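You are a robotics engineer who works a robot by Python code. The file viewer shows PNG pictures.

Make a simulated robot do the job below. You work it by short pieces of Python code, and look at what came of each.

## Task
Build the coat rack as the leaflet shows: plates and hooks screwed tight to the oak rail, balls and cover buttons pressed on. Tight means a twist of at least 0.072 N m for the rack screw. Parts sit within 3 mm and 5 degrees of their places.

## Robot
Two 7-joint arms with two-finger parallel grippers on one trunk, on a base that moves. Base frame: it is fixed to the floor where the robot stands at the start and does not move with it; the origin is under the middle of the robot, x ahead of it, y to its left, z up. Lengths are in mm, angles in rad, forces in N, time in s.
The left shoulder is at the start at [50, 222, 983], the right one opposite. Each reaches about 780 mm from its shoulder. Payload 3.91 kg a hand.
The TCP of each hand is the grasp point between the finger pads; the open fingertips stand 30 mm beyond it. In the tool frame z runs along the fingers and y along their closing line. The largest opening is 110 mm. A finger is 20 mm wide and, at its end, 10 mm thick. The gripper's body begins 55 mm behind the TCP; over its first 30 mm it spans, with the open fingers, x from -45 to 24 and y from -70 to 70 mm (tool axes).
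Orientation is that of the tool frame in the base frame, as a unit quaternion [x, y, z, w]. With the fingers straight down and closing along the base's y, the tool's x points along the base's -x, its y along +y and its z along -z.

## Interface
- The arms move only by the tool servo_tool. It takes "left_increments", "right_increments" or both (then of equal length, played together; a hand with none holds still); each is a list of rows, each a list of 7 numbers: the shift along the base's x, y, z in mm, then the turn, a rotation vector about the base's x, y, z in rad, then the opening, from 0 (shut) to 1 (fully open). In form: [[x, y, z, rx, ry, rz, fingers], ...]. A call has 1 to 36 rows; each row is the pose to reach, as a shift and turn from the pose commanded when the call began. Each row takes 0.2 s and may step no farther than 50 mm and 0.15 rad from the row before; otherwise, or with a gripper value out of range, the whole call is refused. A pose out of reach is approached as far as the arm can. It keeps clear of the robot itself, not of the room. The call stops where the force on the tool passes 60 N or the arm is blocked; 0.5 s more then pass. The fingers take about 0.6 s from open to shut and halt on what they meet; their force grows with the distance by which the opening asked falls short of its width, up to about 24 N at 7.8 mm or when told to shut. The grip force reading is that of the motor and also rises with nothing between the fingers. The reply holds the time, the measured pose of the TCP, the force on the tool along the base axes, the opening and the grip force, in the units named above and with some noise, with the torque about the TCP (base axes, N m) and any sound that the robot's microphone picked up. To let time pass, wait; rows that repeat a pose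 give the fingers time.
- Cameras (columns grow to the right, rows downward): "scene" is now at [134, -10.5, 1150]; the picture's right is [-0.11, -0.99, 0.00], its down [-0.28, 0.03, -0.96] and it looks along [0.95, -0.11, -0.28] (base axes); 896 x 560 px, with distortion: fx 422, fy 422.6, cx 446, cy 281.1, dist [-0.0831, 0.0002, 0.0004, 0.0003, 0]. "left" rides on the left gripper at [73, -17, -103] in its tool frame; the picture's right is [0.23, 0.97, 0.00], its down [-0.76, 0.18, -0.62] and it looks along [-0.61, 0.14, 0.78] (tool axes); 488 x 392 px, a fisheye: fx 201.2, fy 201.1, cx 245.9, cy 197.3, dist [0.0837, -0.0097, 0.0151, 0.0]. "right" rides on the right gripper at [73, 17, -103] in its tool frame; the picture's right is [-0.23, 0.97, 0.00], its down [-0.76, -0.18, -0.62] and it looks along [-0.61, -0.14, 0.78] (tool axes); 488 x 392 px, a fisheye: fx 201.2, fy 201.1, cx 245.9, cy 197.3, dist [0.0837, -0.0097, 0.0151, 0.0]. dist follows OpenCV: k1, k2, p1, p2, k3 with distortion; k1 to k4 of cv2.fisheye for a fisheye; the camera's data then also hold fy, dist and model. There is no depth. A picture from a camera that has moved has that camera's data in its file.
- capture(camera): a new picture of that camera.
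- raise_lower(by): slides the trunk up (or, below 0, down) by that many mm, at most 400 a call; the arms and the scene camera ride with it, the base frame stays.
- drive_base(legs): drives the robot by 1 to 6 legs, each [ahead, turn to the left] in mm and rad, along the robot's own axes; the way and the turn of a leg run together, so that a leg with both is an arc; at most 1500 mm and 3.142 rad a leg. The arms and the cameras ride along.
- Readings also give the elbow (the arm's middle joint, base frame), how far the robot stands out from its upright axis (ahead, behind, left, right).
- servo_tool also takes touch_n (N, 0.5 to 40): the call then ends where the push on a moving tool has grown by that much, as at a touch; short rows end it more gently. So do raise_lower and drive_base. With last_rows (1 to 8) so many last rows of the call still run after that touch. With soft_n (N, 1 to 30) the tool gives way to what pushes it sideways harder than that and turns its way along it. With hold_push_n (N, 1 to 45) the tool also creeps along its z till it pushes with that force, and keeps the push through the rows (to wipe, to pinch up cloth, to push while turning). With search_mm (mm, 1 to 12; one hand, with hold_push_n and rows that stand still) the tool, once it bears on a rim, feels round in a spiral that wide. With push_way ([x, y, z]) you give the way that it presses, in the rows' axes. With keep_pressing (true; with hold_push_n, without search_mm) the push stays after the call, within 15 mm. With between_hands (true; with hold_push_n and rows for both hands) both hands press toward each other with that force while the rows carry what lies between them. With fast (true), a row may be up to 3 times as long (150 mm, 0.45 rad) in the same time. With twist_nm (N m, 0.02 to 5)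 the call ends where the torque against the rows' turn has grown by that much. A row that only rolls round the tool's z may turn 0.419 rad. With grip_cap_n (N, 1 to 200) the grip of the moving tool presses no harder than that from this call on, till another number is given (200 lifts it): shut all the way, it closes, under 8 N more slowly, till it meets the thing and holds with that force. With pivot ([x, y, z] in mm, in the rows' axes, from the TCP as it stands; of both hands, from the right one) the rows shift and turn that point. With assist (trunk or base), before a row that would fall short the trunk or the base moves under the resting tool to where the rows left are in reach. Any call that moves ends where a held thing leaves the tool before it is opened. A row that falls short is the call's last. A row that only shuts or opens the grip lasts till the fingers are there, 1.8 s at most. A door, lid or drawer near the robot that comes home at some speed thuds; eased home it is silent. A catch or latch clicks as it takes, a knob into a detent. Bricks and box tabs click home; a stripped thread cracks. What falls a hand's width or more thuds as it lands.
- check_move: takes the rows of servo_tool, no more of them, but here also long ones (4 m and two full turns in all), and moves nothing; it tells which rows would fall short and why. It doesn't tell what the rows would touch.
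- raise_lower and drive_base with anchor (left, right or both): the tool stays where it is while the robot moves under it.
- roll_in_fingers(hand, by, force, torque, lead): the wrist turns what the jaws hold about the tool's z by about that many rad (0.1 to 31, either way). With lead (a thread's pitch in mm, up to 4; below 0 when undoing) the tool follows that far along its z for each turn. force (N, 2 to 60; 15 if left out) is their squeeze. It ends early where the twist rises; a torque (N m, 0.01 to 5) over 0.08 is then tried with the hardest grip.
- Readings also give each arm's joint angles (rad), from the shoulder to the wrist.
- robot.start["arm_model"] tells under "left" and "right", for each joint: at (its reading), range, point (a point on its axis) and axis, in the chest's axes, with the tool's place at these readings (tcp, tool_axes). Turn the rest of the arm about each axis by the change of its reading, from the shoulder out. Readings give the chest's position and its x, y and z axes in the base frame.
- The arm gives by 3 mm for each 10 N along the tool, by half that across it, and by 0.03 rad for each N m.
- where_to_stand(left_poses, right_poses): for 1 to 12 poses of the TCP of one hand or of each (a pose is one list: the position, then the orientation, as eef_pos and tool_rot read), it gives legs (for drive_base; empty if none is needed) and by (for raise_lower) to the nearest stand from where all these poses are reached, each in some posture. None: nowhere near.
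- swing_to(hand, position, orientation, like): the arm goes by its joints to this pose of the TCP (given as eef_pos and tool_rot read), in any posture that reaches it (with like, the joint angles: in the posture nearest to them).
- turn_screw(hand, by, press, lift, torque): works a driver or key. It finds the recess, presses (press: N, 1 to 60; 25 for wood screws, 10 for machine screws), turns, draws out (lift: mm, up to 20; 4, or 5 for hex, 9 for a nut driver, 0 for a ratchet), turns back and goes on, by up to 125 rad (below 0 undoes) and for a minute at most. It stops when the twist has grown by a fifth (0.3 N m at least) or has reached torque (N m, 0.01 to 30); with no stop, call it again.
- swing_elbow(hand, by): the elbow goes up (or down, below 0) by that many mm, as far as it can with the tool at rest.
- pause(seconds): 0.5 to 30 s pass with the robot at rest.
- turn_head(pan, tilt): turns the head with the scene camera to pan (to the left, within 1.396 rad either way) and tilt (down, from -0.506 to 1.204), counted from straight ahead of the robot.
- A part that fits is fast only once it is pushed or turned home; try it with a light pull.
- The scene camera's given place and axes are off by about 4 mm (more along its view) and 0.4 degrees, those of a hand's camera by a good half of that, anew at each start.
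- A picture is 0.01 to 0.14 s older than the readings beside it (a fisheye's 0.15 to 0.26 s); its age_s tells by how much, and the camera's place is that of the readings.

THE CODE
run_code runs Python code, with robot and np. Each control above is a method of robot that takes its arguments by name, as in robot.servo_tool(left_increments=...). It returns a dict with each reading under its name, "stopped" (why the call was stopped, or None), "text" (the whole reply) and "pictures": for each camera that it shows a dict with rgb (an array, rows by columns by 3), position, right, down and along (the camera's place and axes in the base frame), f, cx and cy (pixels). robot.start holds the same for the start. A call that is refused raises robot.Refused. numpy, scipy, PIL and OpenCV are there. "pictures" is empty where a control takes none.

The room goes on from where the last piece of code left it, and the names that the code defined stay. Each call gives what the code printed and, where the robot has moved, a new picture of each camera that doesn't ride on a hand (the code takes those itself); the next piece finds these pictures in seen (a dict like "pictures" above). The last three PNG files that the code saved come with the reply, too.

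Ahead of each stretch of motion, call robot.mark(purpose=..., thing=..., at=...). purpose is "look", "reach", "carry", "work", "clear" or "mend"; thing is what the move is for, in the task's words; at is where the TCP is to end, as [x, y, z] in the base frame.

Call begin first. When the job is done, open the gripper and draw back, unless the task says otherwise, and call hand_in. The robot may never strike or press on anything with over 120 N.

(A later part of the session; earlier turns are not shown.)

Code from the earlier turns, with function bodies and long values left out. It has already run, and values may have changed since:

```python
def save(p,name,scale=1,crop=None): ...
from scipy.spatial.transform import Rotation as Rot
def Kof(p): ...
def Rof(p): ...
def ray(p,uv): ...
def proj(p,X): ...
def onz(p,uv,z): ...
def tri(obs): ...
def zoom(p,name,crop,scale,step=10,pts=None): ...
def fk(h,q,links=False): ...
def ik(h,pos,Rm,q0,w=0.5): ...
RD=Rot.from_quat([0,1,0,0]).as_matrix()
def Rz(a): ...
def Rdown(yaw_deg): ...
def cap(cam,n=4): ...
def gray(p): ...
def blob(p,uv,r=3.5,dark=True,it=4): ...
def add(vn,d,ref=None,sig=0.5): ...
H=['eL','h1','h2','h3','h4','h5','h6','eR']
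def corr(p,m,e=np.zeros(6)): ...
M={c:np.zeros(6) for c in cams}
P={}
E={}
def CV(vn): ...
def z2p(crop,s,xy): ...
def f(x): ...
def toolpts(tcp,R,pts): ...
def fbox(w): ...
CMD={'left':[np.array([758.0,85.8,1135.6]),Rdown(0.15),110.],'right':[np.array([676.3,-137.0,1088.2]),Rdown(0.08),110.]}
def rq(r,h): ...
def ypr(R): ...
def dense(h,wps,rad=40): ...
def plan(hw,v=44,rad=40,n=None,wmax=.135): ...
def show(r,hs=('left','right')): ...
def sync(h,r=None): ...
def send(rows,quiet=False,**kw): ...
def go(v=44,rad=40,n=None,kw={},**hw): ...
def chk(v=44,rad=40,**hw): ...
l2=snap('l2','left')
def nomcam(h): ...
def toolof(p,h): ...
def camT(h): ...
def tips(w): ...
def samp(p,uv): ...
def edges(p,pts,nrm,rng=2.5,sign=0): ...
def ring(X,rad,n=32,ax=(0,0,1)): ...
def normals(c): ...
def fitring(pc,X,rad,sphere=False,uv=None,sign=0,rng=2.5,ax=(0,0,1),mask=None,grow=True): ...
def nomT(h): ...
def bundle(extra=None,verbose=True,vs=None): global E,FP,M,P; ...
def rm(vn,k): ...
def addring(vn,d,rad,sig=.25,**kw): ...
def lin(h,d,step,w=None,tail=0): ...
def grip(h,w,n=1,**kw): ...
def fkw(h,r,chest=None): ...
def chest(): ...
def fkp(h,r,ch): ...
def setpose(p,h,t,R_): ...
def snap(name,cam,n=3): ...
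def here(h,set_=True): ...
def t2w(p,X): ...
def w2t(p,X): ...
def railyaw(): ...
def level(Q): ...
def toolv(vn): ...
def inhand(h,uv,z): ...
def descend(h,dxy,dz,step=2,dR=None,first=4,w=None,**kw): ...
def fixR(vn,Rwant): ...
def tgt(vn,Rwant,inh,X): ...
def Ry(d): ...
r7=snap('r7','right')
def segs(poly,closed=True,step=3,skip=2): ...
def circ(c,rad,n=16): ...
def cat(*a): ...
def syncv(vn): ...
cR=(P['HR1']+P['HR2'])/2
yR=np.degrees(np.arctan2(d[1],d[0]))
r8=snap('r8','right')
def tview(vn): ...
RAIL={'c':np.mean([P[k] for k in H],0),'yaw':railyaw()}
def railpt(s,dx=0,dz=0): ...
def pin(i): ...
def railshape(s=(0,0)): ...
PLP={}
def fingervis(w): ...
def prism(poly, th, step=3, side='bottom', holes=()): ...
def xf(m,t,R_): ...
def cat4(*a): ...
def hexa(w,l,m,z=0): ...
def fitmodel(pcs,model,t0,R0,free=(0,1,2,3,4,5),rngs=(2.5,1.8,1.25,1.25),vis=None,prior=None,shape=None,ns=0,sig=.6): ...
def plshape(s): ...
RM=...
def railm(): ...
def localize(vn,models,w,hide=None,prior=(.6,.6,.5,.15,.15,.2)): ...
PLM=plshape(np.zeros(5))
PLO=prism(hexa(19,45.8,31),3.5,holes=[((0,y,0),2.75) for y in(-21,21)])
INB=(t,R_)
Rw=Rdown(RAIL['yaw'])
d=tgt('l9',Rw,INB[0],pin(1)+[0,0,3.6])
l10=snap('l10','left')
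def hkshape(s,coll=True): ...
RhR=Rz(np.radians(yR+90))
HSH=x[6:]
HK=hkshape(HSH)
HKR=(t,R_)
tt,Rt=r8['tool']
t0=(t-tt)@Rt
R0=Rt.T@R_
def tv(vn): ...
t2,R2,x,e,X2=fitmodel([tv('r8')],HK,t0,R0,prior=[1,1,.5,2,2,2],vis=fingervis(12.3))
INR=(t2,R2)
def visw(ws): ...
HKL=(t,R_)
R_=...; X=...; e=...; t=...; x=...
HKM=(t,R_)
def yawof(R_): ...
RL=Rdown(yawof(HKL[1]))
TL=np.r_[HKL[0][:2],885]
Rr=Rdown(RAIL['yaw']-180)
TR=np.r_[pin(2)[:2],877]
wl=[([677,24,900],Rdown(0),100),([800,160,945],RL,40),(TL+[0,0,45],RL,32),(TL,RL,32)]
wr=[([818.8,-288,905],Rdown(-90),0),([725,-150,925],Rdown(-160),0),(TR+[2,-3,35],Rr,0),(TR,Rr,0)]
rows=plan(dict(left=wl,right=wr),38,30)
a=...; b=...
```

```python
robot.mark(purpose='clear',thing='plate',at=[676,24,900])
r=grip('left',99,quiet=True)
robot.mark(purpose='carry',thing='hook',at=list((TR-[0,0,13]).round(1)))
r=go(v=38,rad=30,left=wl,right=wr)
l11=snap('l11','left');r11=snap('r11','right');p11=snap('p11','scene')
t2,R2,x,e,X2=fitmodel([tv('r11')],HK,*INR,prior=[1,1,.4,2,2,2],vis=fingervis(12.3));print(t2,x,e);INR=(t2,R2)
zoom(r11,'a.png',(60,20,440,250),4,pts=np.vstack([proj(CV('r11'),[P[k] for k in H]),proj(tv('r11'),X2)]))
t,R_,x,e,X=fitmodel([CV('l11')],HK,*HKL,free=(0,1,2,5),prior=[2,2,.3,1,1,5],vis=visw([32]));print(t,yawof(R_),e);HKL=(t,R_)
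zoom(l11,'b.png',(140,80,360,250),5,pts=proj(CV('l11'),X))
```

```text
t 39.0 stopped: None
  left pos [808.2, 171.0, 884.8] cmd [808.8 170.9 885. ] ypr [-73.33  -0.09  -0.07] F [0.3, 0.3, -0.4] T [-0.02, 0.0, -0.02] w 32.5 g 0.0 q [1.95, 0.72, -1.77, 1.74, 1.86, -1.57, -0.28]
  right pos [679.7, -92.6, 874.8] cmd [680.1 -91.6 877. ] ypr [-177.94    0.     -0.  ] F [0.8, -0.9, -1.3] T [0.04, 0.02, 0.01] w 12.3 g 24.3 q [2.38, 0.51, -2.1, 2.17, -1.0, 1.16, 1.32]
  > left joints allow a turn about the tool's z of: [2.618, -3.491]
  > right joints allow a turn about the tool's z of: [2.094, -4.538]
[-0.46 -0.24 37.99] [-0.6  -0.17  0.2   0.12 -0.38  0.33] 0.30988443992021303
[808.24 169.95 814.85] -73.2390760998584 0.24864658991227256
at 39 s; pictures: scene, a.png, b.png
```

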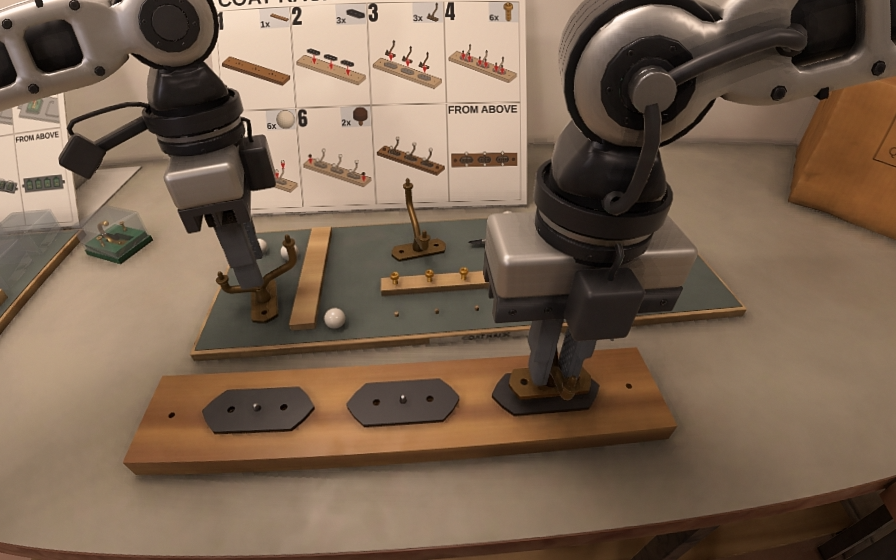

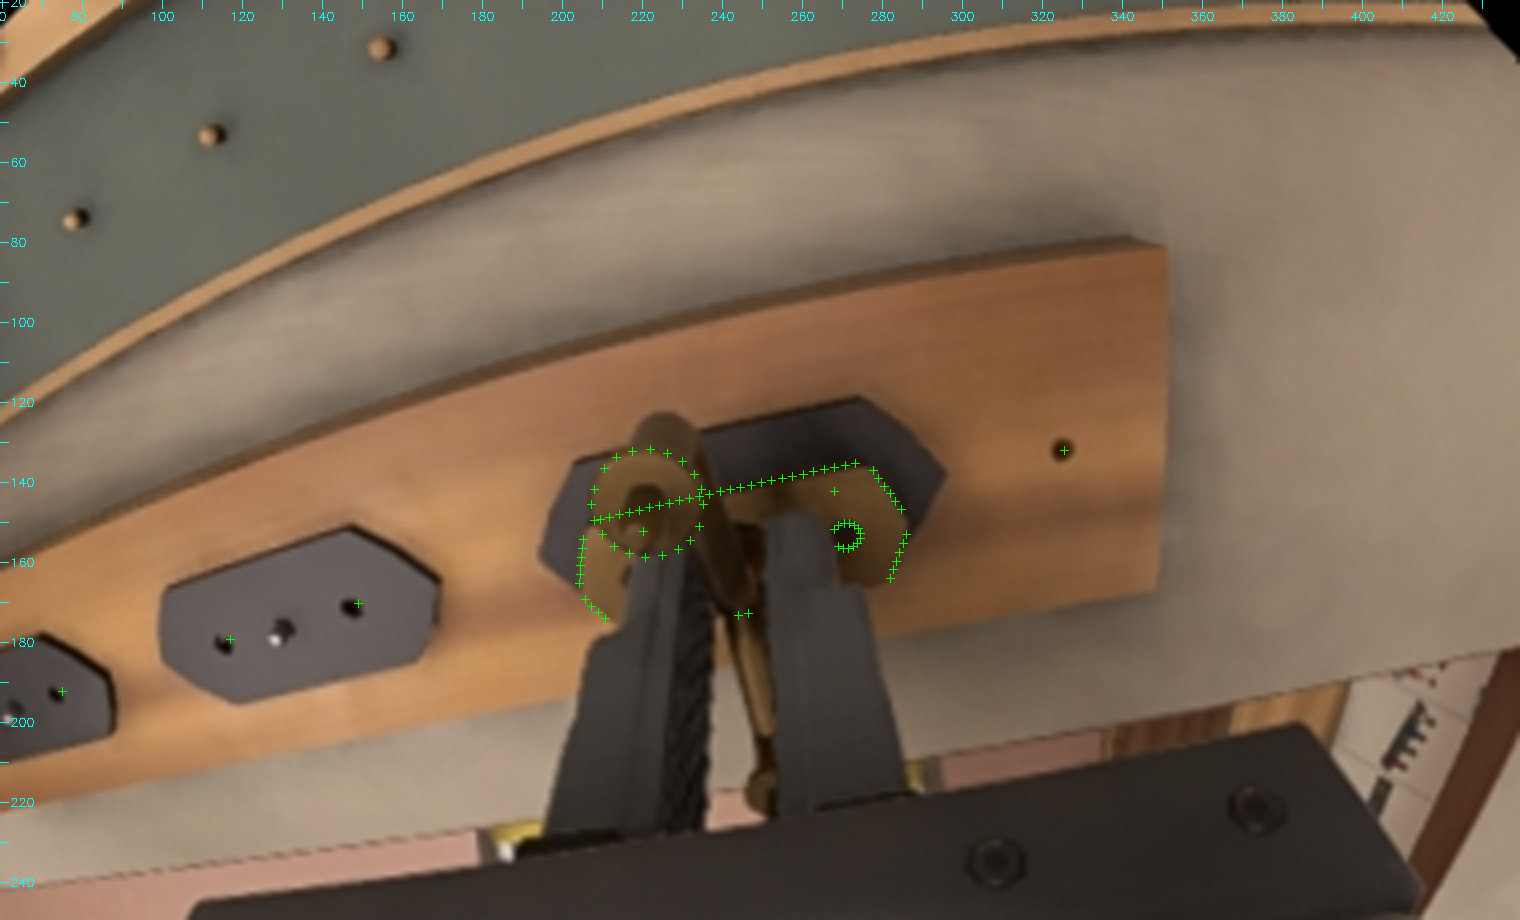

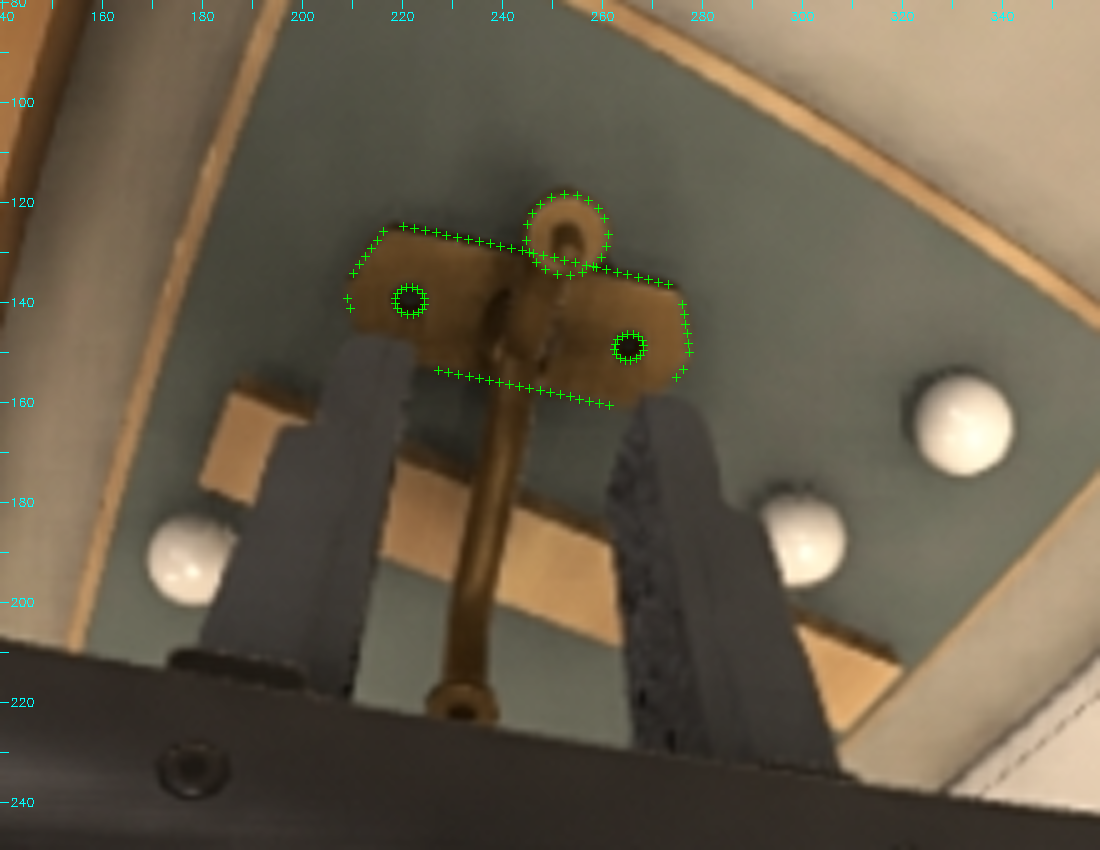

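```python
for vn in('r8','r11'):
    c_=tv(vn);print(vn,[fitring(c_,INR[0]+INR[1]@np.array(q),rr,sign=sg)[0] for q,rr,sg in(((0,-21,0),2.75,1),((40,0,61.5),5.8,0))])
t,R_,x,e,X=fitmodel([CV('p11')],RM,*railm()[1:],free=(0,1,5));print('rail in p11',x,e)
t,R_,x,e,X=fitmodel([CV('p7')],RM,*railm()[1:],free=(0,1,5));print('rail in p7',x,e)
for i in(0,1):
    t,R_,x,e,X=fitmodel([CV('p11')],PLO,pin(i)+[0,0,3.6],Rz(np.radians(RAIL['yaw'])),free=(0,1,5));print(i,x,'yaw err deg',np.degrees(x[5]/100),e)
    if i==1: PLP[i]=(t,R_)
X=localize('r11',[railm()]+[(PLO,)+PLP[i] for i in PLP],12.3,hide=lambda u:(u[:,0]>200)&(u[:,0]<290)&(u[:,1]>133)|((u[:,0]>205)&(u[:,0]<240)&(u[:,1]>118)))
for i in(1,2):
    t,R_,x,e,X=fitmodel([CV('r11')],PLO,pin(i)+[0,0,3.6],Rz(np.radians(RAIL['yaw'])),free=(0,1,5),vis=lambda i,pc,X:~((lambda u:(u[:,0]>202)&(u[:,0]<290)&(u[:,1]>133)|((u[:,0]>205)&(u[:,0]<240)&(u[:,1]>118)))(proj(pc,X))));print(i,x,'yaw err deg',np.degrees(x[5]/100),e)
print(toolv('r11')[0],ypr(toolv('r11')[1]))
```

```text
r8 [array([270.96, 153.03]), array([221.61, 145.3 ])]
r11 [array([270.95, 153.04]), array([221.04, 146.04])]
rail in p11 [-0.04 -0.69  0.    0.    0.   -0.11] 0.0725877566105641
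rail in p7 [ 0.11 -0.07  0.    0.    0.   -0.05] 0.05966352784871925
0 [ 0.63 -0.61  0.    0.    0.   -0.57] yaw err deg -0.3283647271373857 0.1592504132568341
1 [ 0.15 -0.44  0.    0.    0.   -0.09] yaw err deg -0.05113610259994784 0.16857434691525824
r11 loc [ 0.1   0.43 -0.52 -0.16 -0.02 -0.06] res 0.1 341
1 [ 0.23 -0.08  0.    0.    0.    0.13] yaw err deg 0.07361109371688589 0.12035255111513901
2 [ 0.45 -0.32  0.    0.    0.    0.11] yaw err deg 0.0637758399641929 0.10015925697320913
[679.45 -92.58 876.84] [-177.98    0.08    0.16]
at 39 s; pictures: none, as the robot has not moved
```

```python
Rw=Rdown(RAIL['yaw']-180-.1);d=tgt('r11',Rw,[.05,-.15,37.8],pin(2)+[0.1,0,7]);print(d)
robot.mark(purpose='carry',thing='hook',at=[680.1,-91.6,864])
r=descend('right',d,0,step=[2.5,4,5.3,6.6,8,9.5,11,12,12.8,13.6,14.4,15.2],dR=fixR('r11',Rw),touch_n=4)
print(here('right',0)[0],ypr(here('right',0)[1]))
r12=snap('r12','right');p12=snap('p12','scene')
zoom(r12,'a.png',(160,90,340,230),7)
zoom(p12,'b.png',(470,340,650,440),8)
```

```text
[  0.74   0.85 -12.91]
t 41.5 stopped: stopped in row 10 (right hand): the force on the tool changed by as much as was asked; the commanded pose now lies on the row's line, as far along as the tool got
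  right pos [682.2, -90.4, 864.4] cmd [682.2 -90.4 864.4] ypr [-178.4    -0.11    0.12] F [0.2, 0.1, -0.6] T [-0.02, -0.02, 0.0] w 12.2 g 23.9 q [2.36, 0.5, -2.12, 2.18, -1.03, 1.14, 1.35]
  > right joints allow a turn about the tool's z of: [2.094, -4.538]
  > stopped in row 10 (right hand): the force on the tool changed by as much as was asked; the commanded pose now lies on the row's line, as far along as the tool got
[680.32 -91.23 865.57] [-178.51    0.04    0.07]
at 41 s; pictures: scene, a.png, b.png
```

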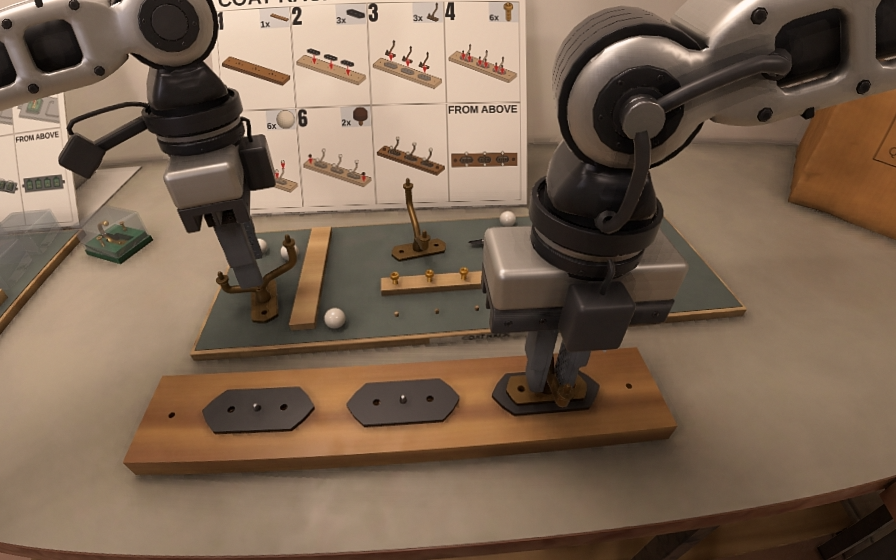

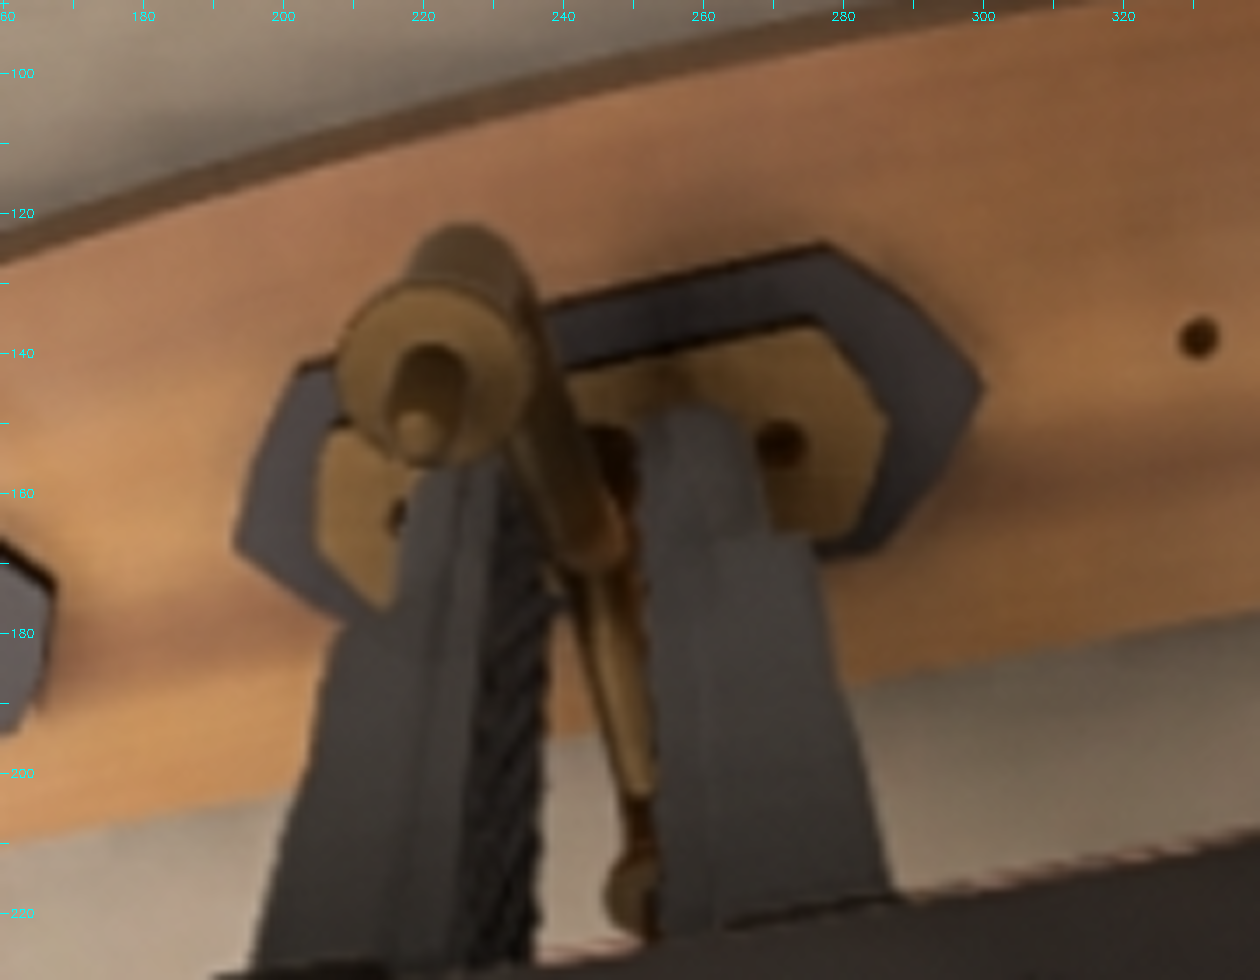

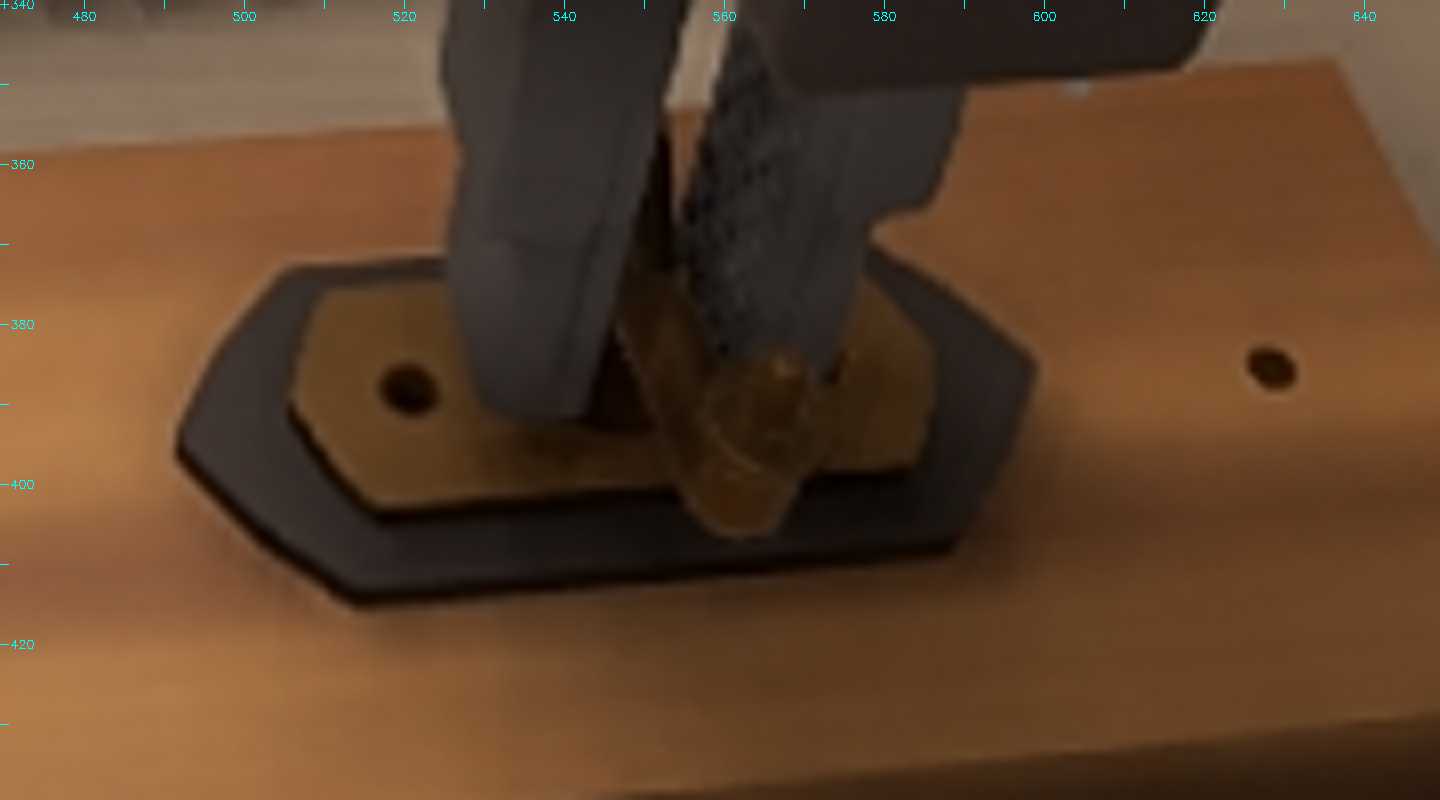

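```python
here('right');syncv('l11')
robot.mark(purpose='clear',thing='hook',at=[680.3,-91.2,930])
r=grip('right',30,quiet=True)
RL=Rdown(yawof(HKL[1]));TL=np.r_[HKL[0][:2],853.0]-RL@[0,-.15,0]
Rm=Rdown(yawof(HKM[1])-180);TM=np.r_[HKM[0][:2],885]
wl=[(TL+[0,0,15],RL,28),(TL,RL,26)]
wr=[([680.5,-91,945],Rdown(-178),32),(TM+[-6,-3,60],Rm,32),(TM,Rm,32)]
chk(left=wl,right=wr)
robot.mark(purpose='reach',thing='hooks',at=list(TL.round(1)))
r=go(v=40,rad=30,left=wl,right=wr)
r=grip('left',0)
l13=snap('l13','left');r13=snap('r13','right');p13=snap('p13','scene')
tt,Rt=l13['tool'];t2,R2,x,e,X2=fitmodel([tv('l13')],HK,(HKL[0]-tt)@Rt,Rt.T@HKL[1],prior=[1,1,.4,2,2,2],vis=fingervis(12.3));print(t2,x,e);INL=(t2,R2)
t,R_,x,e,X=fitmodel([CV('r13')],HK,*HKM,free=(0,1,2,5),prior=[2,2,.3,1,1,5],vis=visw([32]));print(t,yawof(R_),e);HKM=(t,R_)
save(np.hstack([zoom(l13,None,(190,110,300,240),7,pts=proj(tv('l13'),X2)),zoom(r13,None,(190,100,300,230),7,pts=proj(CV('r13'),X))]),'a.png')
HKP={}
t,R_,x,e,X=fitmodel([CV('p13')],HK,pin(2)+[0,0,8],Rz(np.radians(RAIL['yaw'])),prior=[2,2,1,2,2,5]);print('placed R',x,e);HKP[2]=(t,R_)
zoom(p13,'b.png',(470,290,650,440),7,pts=proj(CV('p13'),X))
```

```text
10 every row is in reach
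t 44.8 stopped: None
  left pos [810.0, 171.0, 852.6] cmd [808.4 170.  853. ] ypr [-73.33   0.32  -0.05] F [0.4, -0.2, 0.1] T [-0.03, 0.02, -0.01] w 26.6 g 0.0 q [1.89, 0.72, -1.79, 1.76, 1.81, -1.52, -0.28]
  right pos [887.7, 12.4, 883.7] cmd [886.6  10.1 885. ] ypr [-165.18   -0.01   -0.11] F [-0.9, -0.2, 0.6] T [-0.01, -0.02, -0.01] w 32.4 g 0.1 q [1.98, -0.02, -2.01, 0.98, -0.99, 1.46, 0.62]
  > left joints allow a turn about the tool's z of: [2.618, -3.316]
  > right joints allow a turn about the tool's z of: [2.618, -3.665]
t 45.4 stopped: None
  left pos [810.0, 171.0, 852.6] cmd [808.4 170.  853. ] ypr [-73.33   0.32  -0.05] F [0.1, 1.0, 0.4] T [0.01, -0.03, -0.02] w 13.1 g 24.3 q [1.89, 0.72, -1.79, 1.76, 1.81, -1.52, -0.28]
  > left joints allow a turn about the tool's z of: [2.618, -3.316]
[-0.07 -0.28 37.76] [ 0.27  0.42  0.13 -1.19 -0.48  2.27] 0.2837506836724889
[886.22  10.78 815.07] 14.47496972764456 0.2573748301181855
placed R [-0.53  0.04  1.    0.8   1.3   0.16] 0.19804990599448016
at 45 s; pictures: scene, a.png, b.png
```

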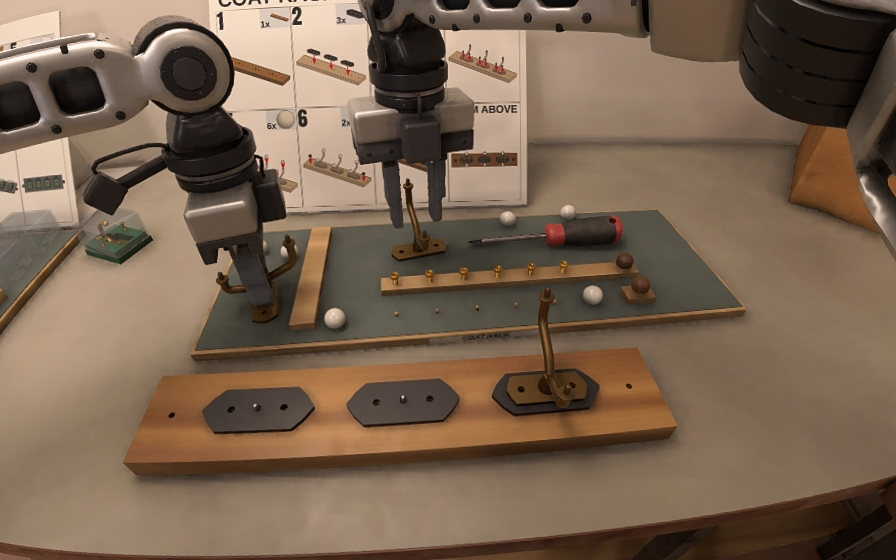

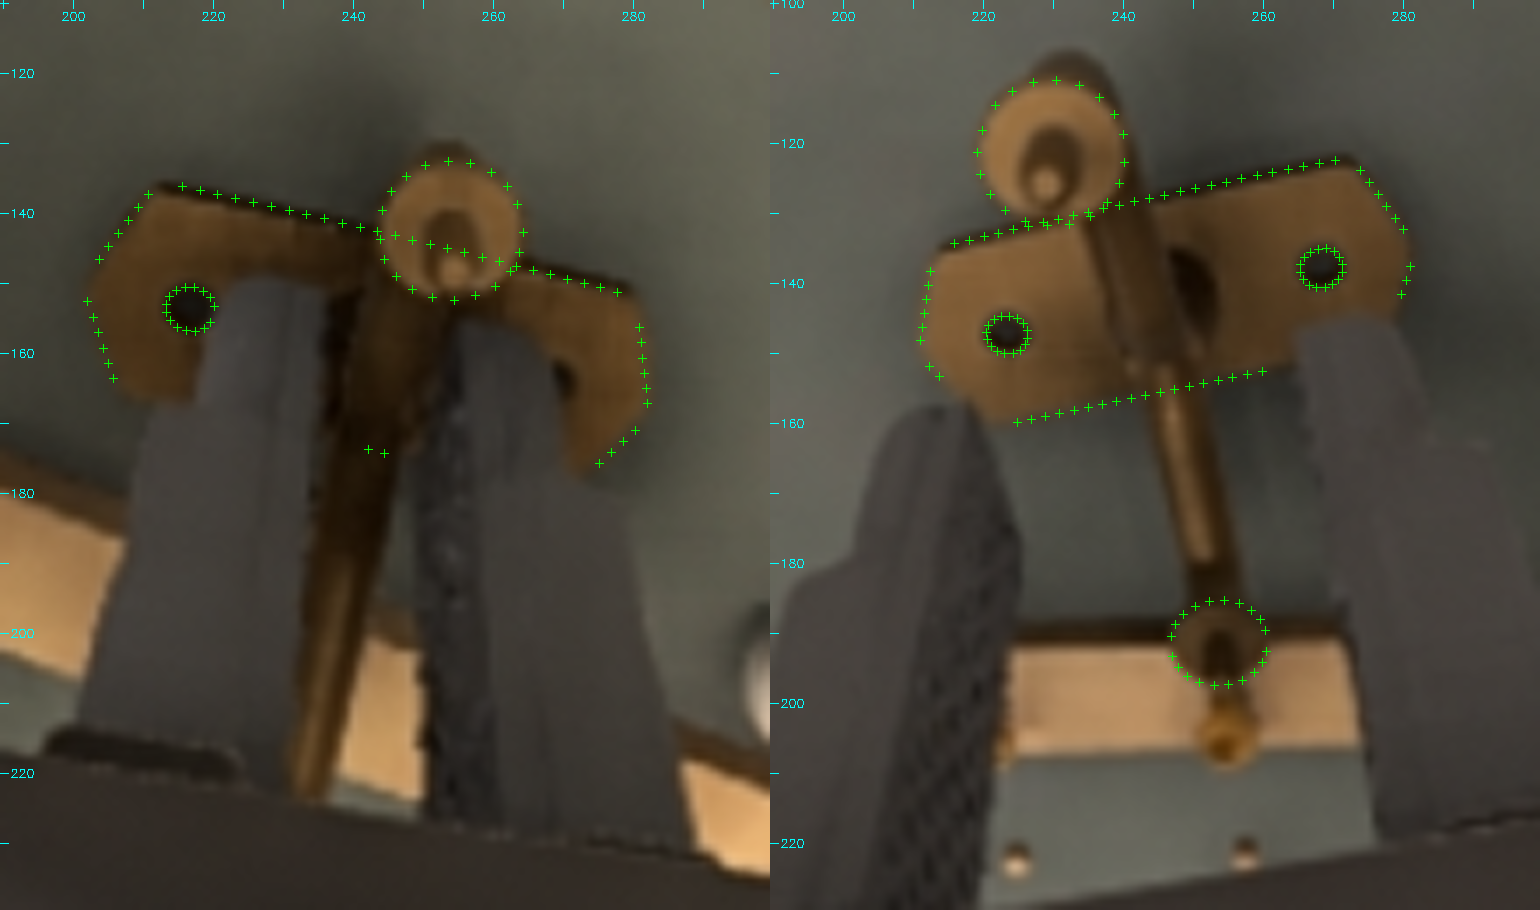

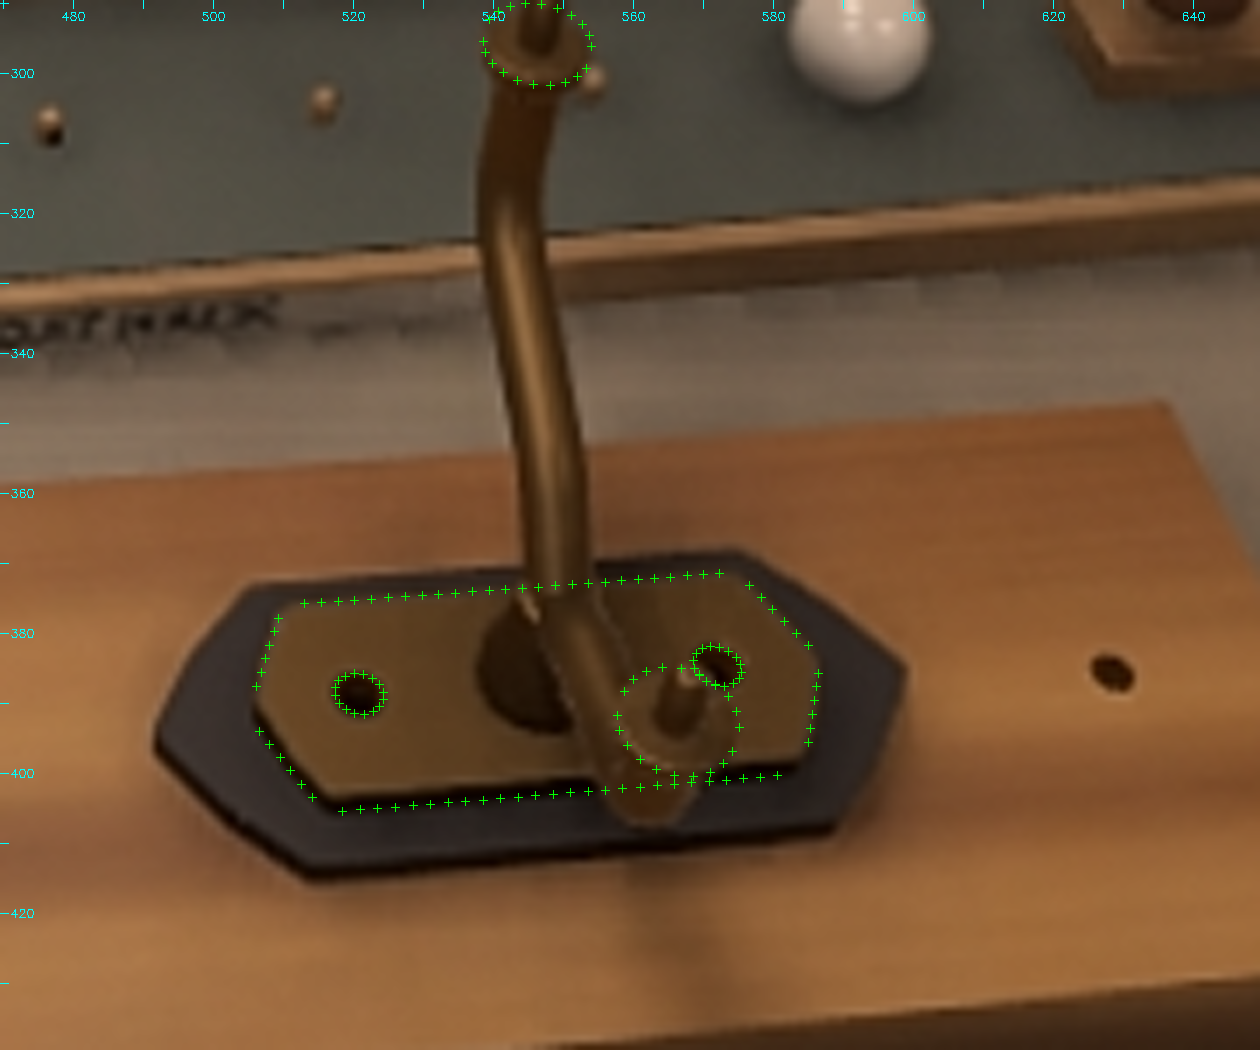

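```python
def brass(pc):
    q=dict(pc);im=pc['rgb'].astype(float);g=np.clip((im[...,0]-im[...,2])*2+im[...,0]*.5,0,None);q['rgb']=np.repeat(g[...,None],3,2);q.pop('_f',None);return q
def hk2(s,coll=True):
    m=prism(hexa(12.9+s[0],33.3+s[1],27.3+s[2]),0,step=2,holes=[((0,y,0),2.75) for y in(-21,21)])
    k=np.abs(m[0][:,1])>9;m=tuple(a[k] for a in m);cs=[]
    for c in((40+s[3],0,62.3+s[4]),(-30.2+s[5],0,35.9+s[6])):
        q,t=circ(c,5.8+s[7],20);n=(q-np.array(c))/5.8;k=np.abs(n[:,1])>.6;k|=(n[:,0]*np.sign(c[0])<-5);cs.append(tuple(a[k] for a in(q,t,n,np.full(20,1.))))
    return cat4(m,*cs)
t,R_,x,e,X=fitmodel([brass(CV(v)) for v in('r7','r2','p1')],None,*HKR,free=(0,1,2,5),shape=hk2,ns=8,prior=[1]*3+[3]*3+[1]*8,vis=visw([32,0,0]));print(t,x,e)
HK=hk2(x[6:]);HS2=x[6:]
def eul(R_,base): return Rot.from_matrix(R_@base.T).as_euler('zyx',degrees=True).round(2)
for vn,I in(('r8',INR),('r12',INR),('l13',INL)):
    t2,R2,x,e,X2=fitmodel([brass(tv(vn))],HK,*I,prior=[1,1,.4,2,2,2],vis=fingervis(12.3));print(vn,t2,eul(R2,RD if vn[0]=='l' else RD@Rz(np.pi)),e)
INL=(t2,R2)
t,R_,x,e,X=fitmodel([brass(CV('r13'))],HK,*HKM,free=(0,1,2,5),prior=[2,2,.3,1,1,5],vis=visw([32]));print(t,yawof(R_),e);HKM=(t,R_)
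t,R_,x,e,X3=fitmodel([brass(CV('l11'))],HK,*HKL,free=(0,1,2,5),prior=[2,2,.3,1,1,5],vis=visw([32]));print(t,yawof(R_),e, ypr(l13['tool'][1]))
save(np.hstack([zoom(l13,None,(190,110,300,240),7,pts=proj(tv('l13'),X2)),zoom(r13,None,(190,100,300,230),7,pts=proj(CV('r13'),X))]),'a.png')
```

```text
[ 818.56 -288.32  815.31] [ 0.11 -0.04 -0.17  0.    0.   -0.22 -0.02 -0.25 -0.11  0.04  0.55 -0.09  0.07 -0.07] 0.08182508706684236
r8 [-0.01 -0.26 38.07] [-0.17  0.1   0.05] 0.0728365952492295
r12 [-0.01 -0.16 37.99] [-0.17 -0.37  0.1 ] 0.1078983214862538
l13 [ 0.75 -0.23 37.67] [ 0.07  0.37 -0.36] 0.09830479575432656
[886.56  10.79 815.09] 14.31394452013246 0.06545153767948986
[808.06 170.23 814.88] -73.3734944259665 0.03803492546014641 [-73.45   0.26   0.01]
at 45 s; pictures: a.png
```

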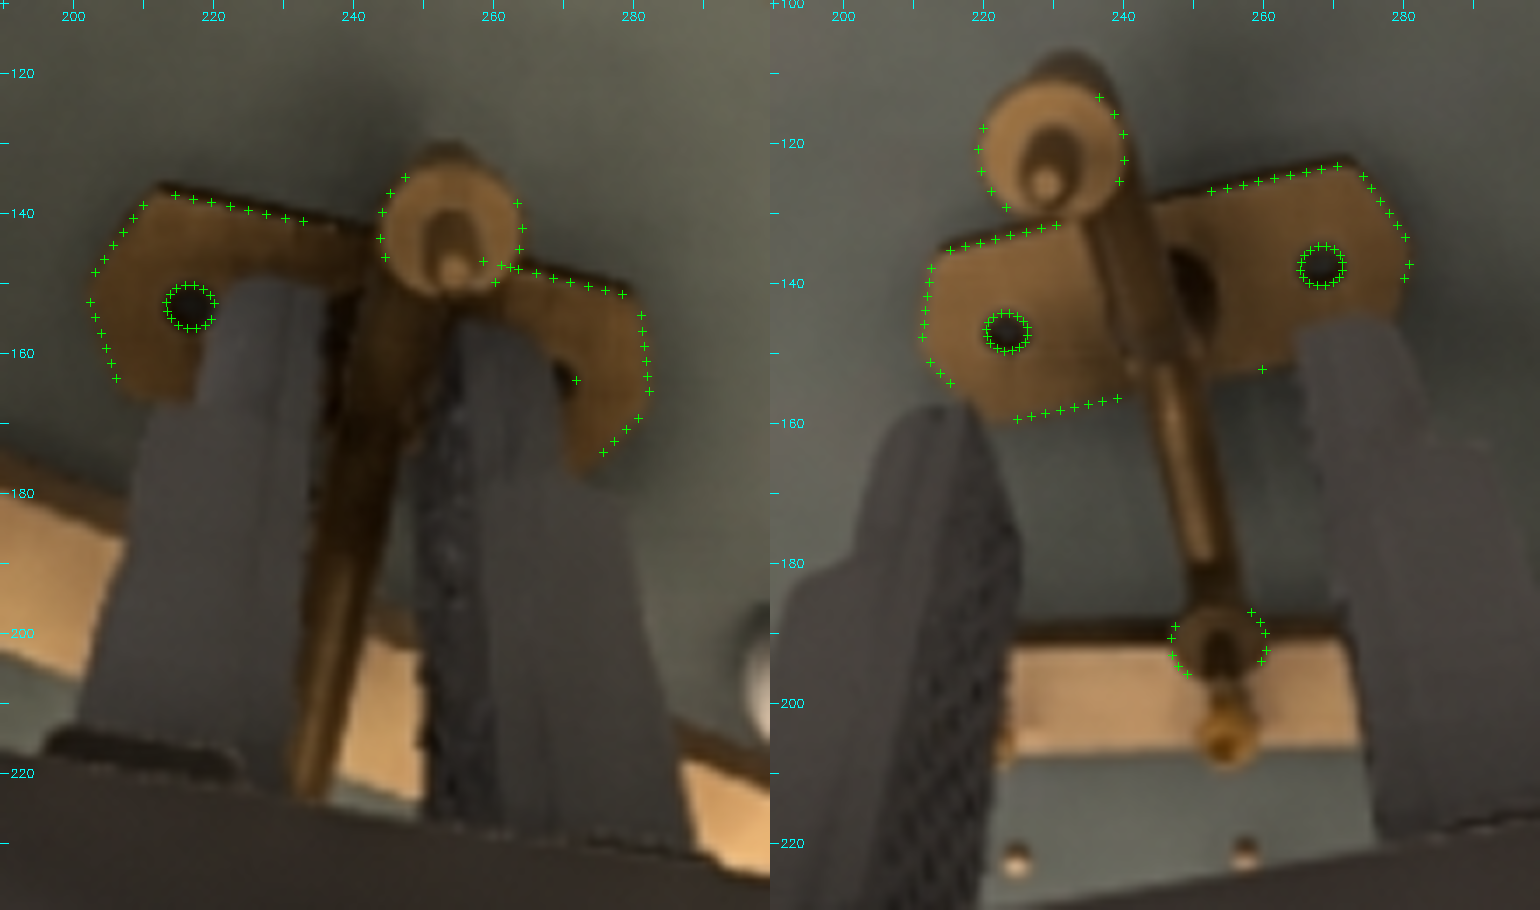

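```python
here('left');syncv('r13')
Rm=Rdown(yawof(HKM[1])-180);TM=np.r_[HKM[0][:2],853.2]-Rm@[0,-.3,0]
Rl=Rdown(RAIL['yaw']);TL=np.r_[pin(0)[:2]+[.7,0],878]
wl=[(CMD['left'][0]+[0,0,45],Rdown(-72),0),(TL+[8,2,35],Rl,0),(TL,Rl,0)]
wr=[(TM+[0,0,15],Rm,28),(TM,Rm,26)]
chk(left=wl,right=wr)
robot.mark(purpose='carry',thing='hook',at=list((TL-[0,0,13]).round(1)))
r=go(v=34,rad=25,left=wl,right=wr)
r=grip('right',0)
l14=snap('l14','left');r14=snap('r14','right')
t2,R2,x,e,X2=fitmodel([brass(tv('l14'))],HK,*INL,prior=[1,1,.4,2,2,2],vis=fingervis(12.3));print(t2,eul(R2,RD),e);INL=(t2,R2)
tt,Rt=r14['tool'];t2,R2,x,e,X3=fitmodel([brass(tv('r14'))],HK,(HKM[0]-tt)@Rt,Rt.T@HKM[1],prior=[1,1,.4,2,2,2],vis=fingervis(12.3));print(t2,eul(R2,RD@Rz(np.pi)),e);INR=(t2,R2)
hideL=lambda u:(u[:,0]>197)&(u[:,0]<288)&(u[:,1]>132)|((u[:,0]>240)&(u[:,0]<268)&(u[:,1]>125))
X=localize('l14',[railm()]+[(PLO,)+PLP[i] for i in(0,1)],12.3,hide=hideL)
zoom(l14,'a.png',(60,60,400,250),4,pts=np.vstack([proj(corr(l14,M['left']),X),proj(tv('l14'),X2)]))
zoom(r14,'b.png',(190,110,300,240),6,pts=proj(tv('r14'),X3))
Rw=Rdown(RAIL['yaw']);d=tgt('l14',Rw,INL[0],pin(0)+[0.1,0,8]);print(d,ypr(toolv('l14')[1]))
```

```text
13 every row is in reach
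t 48.7 stopped: None
  left pos [674.3, 138.9, 878.5] cmd [673.7 138.3 878. ] ypr [ 1.72 -0.11  0.12] F [0.7, 0.4, -1.2] T [0.0, -0.02, 0.01] w 13.1 g 23.5 q [2.16, 0.77, -1.86, 2.26, 1.98, -1.42, 1.42]
  right pos [889.0, 9.3, 852.6] cmd [886.6  10.5 853.2] ypr [-165.64   -0.14   -0.21] F [-0.2, 0.1, 0.9] T [-0.01, 0.0, 0.0] w 26.0 g 0.0 q [1.94, -0.0, -2.03, 1.02, -1.02, 1.4, 0.64]
  > left joints allow a turn about the tool's z of: [4.538, -1.92]
  > right joints allow a turn about the tool's z of: [2.618, -3.665]
t 49.3 stopped: None
  right pos [889.1, 9.3, 852.8] cmd [886.6  10.5 853.2] ypr [-165.64   -0.14   -0.21] F [-0.6, -0.1, 0.1] T [-0.02, 0.04, 0.02] w 12.4 g 24.0 q [1.94, -0.0, -2.03, 1.02, -1.02, 1.4, 0.64]
  > right joints allow a turn about the tool's z of: [2.618, -3.665]
[ 1.09 -0.25 37.63] [-0.29 -0.02 -0.24] 0.18227583159097382
[-0.33 -0.37 37.84] [-0.81  0.54 -0.43] 0.12049662659917014
l14 loc [ 0.13 -0.42 -0.02 -0.01 -0.02 -0.13] res 0.109 197
[  1.06   0.24 -13.84] [ 1.73 -0.06  0.21]
at 49 s; pictures: scene, a.png, b.png
```

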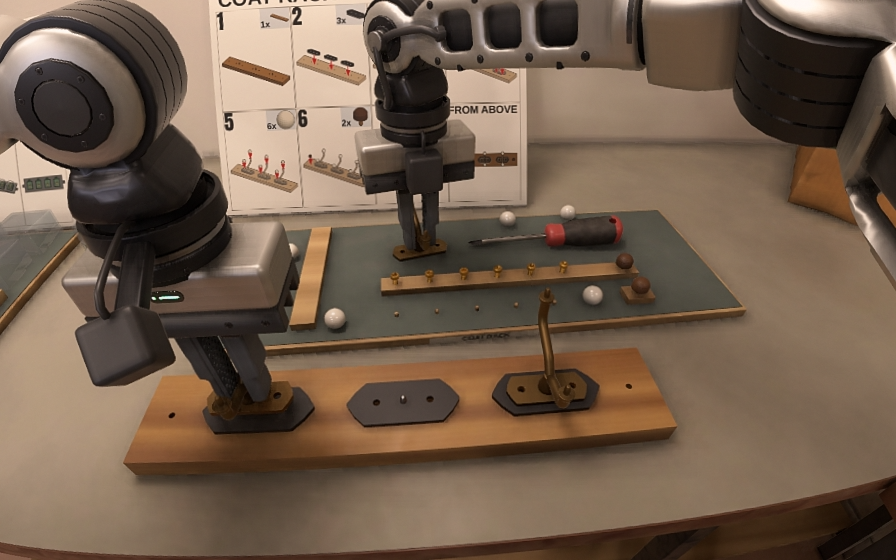

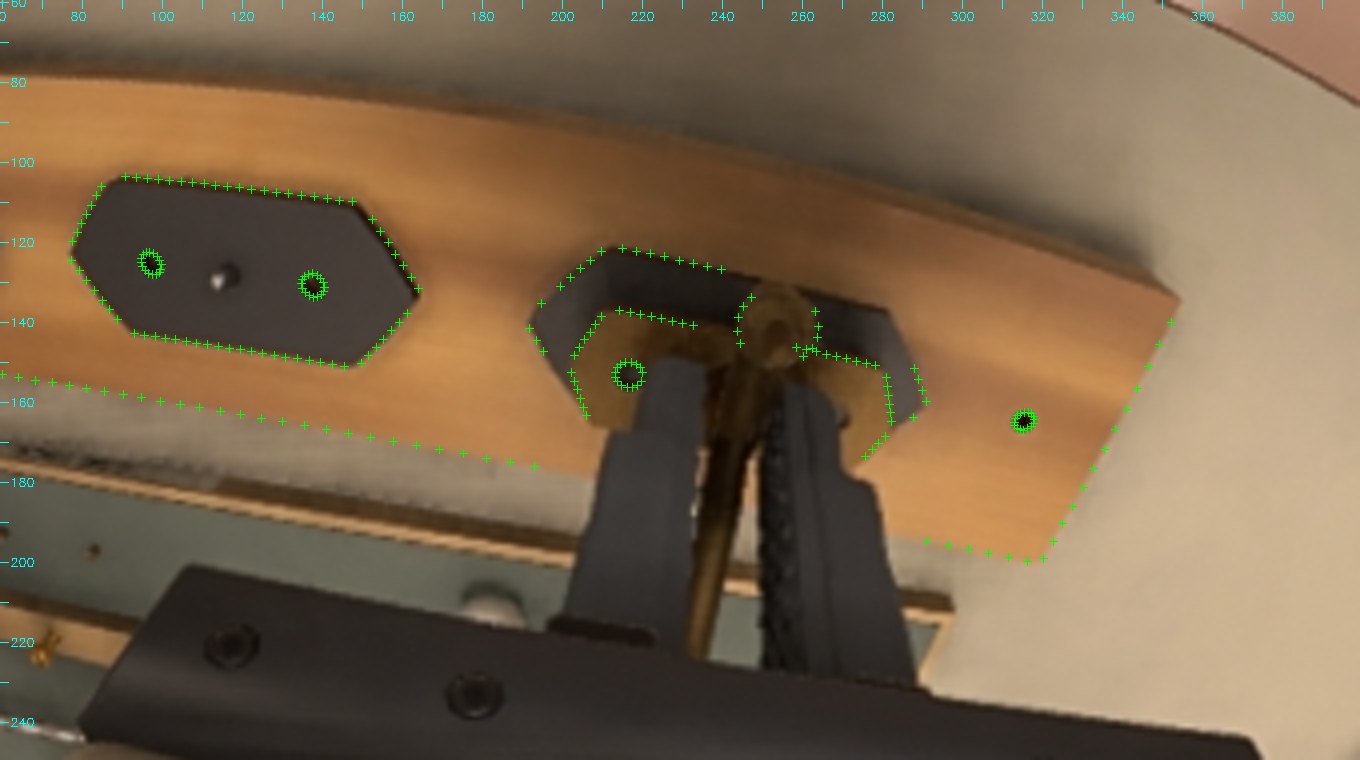

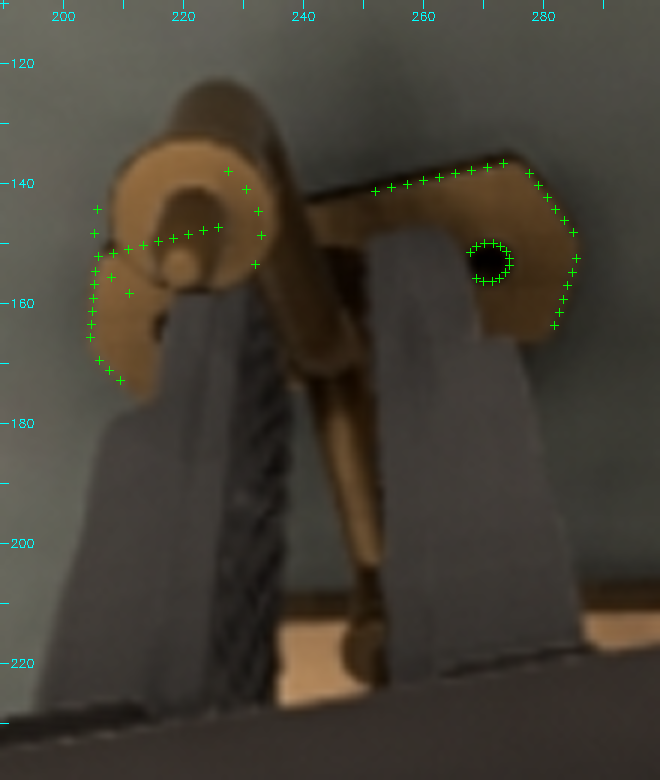

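```python
t2,R2,x,e,X3=fitmodel([brass(tv('r14'))],HK,np.array([0,-.3,38]),RD@Rz(np.pi),prior=[1,1,.4,2,2,2],vis=fingervis(12.3));print(t2,eul(R2,RD@Rz(np.pi)),e);INR=(t2,R2)
Rw=Rdown(RAIL['yaw']);d=tgt('l14',Rw,[.9,-.24,37.65],pin(0)+[0.1,0,8]);print(d)
r=descend('left',d,0,step=[2.5,4.2,5.6,7,8.5,10,11.5,12.7,13.6,14.4,15.2,16],dR=fixR('l14',Rw),touch_n=4)
print(here('left',0)[0],ypr(here('left',0)[1]))
l15=snap('l15','left');p15=snap('p15','scene')
zoom(l15,'a.png',(160,90,340,230),7)
zoom(p15,'b.png',(160,350,340,450),8)
```

```text
[-0.35 -0.23 37.98] [-0.27  0.17  0.28] 0.11609421639801165
[  0.86   0.22 -13.82]
t 52.4 stopped: stopped in row 12 (left hand): the force on the tool changed by as much as was asked; the commanded pose now lies on the row's line, as far along as the tool got
  left pos [676.0, 138.4, 865.1] cmd [676.  138.4 865.1] ypr [ 2.18 -0.11  0.23] F [-0.1, -0.1, 0.0] T [0.0, 0.02, -0.02] w 12.7 g 23.6 q [2.13, 0.77, -1.88, 2.27, 1.93, -1.4, 1.44]
  > left joints allow a turn about the tool's z of: [4.538, -1.92]
  > stopped in row 12 (left hand): the force on the tool changed by as much as was asked; the commanded pose now lies on the row's line, as far along as the tool got
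[674.44 138.1  864.57] [ 2.24 -0.08  0.21]
at 52 s; pictures: scene, a.png, b.png
```

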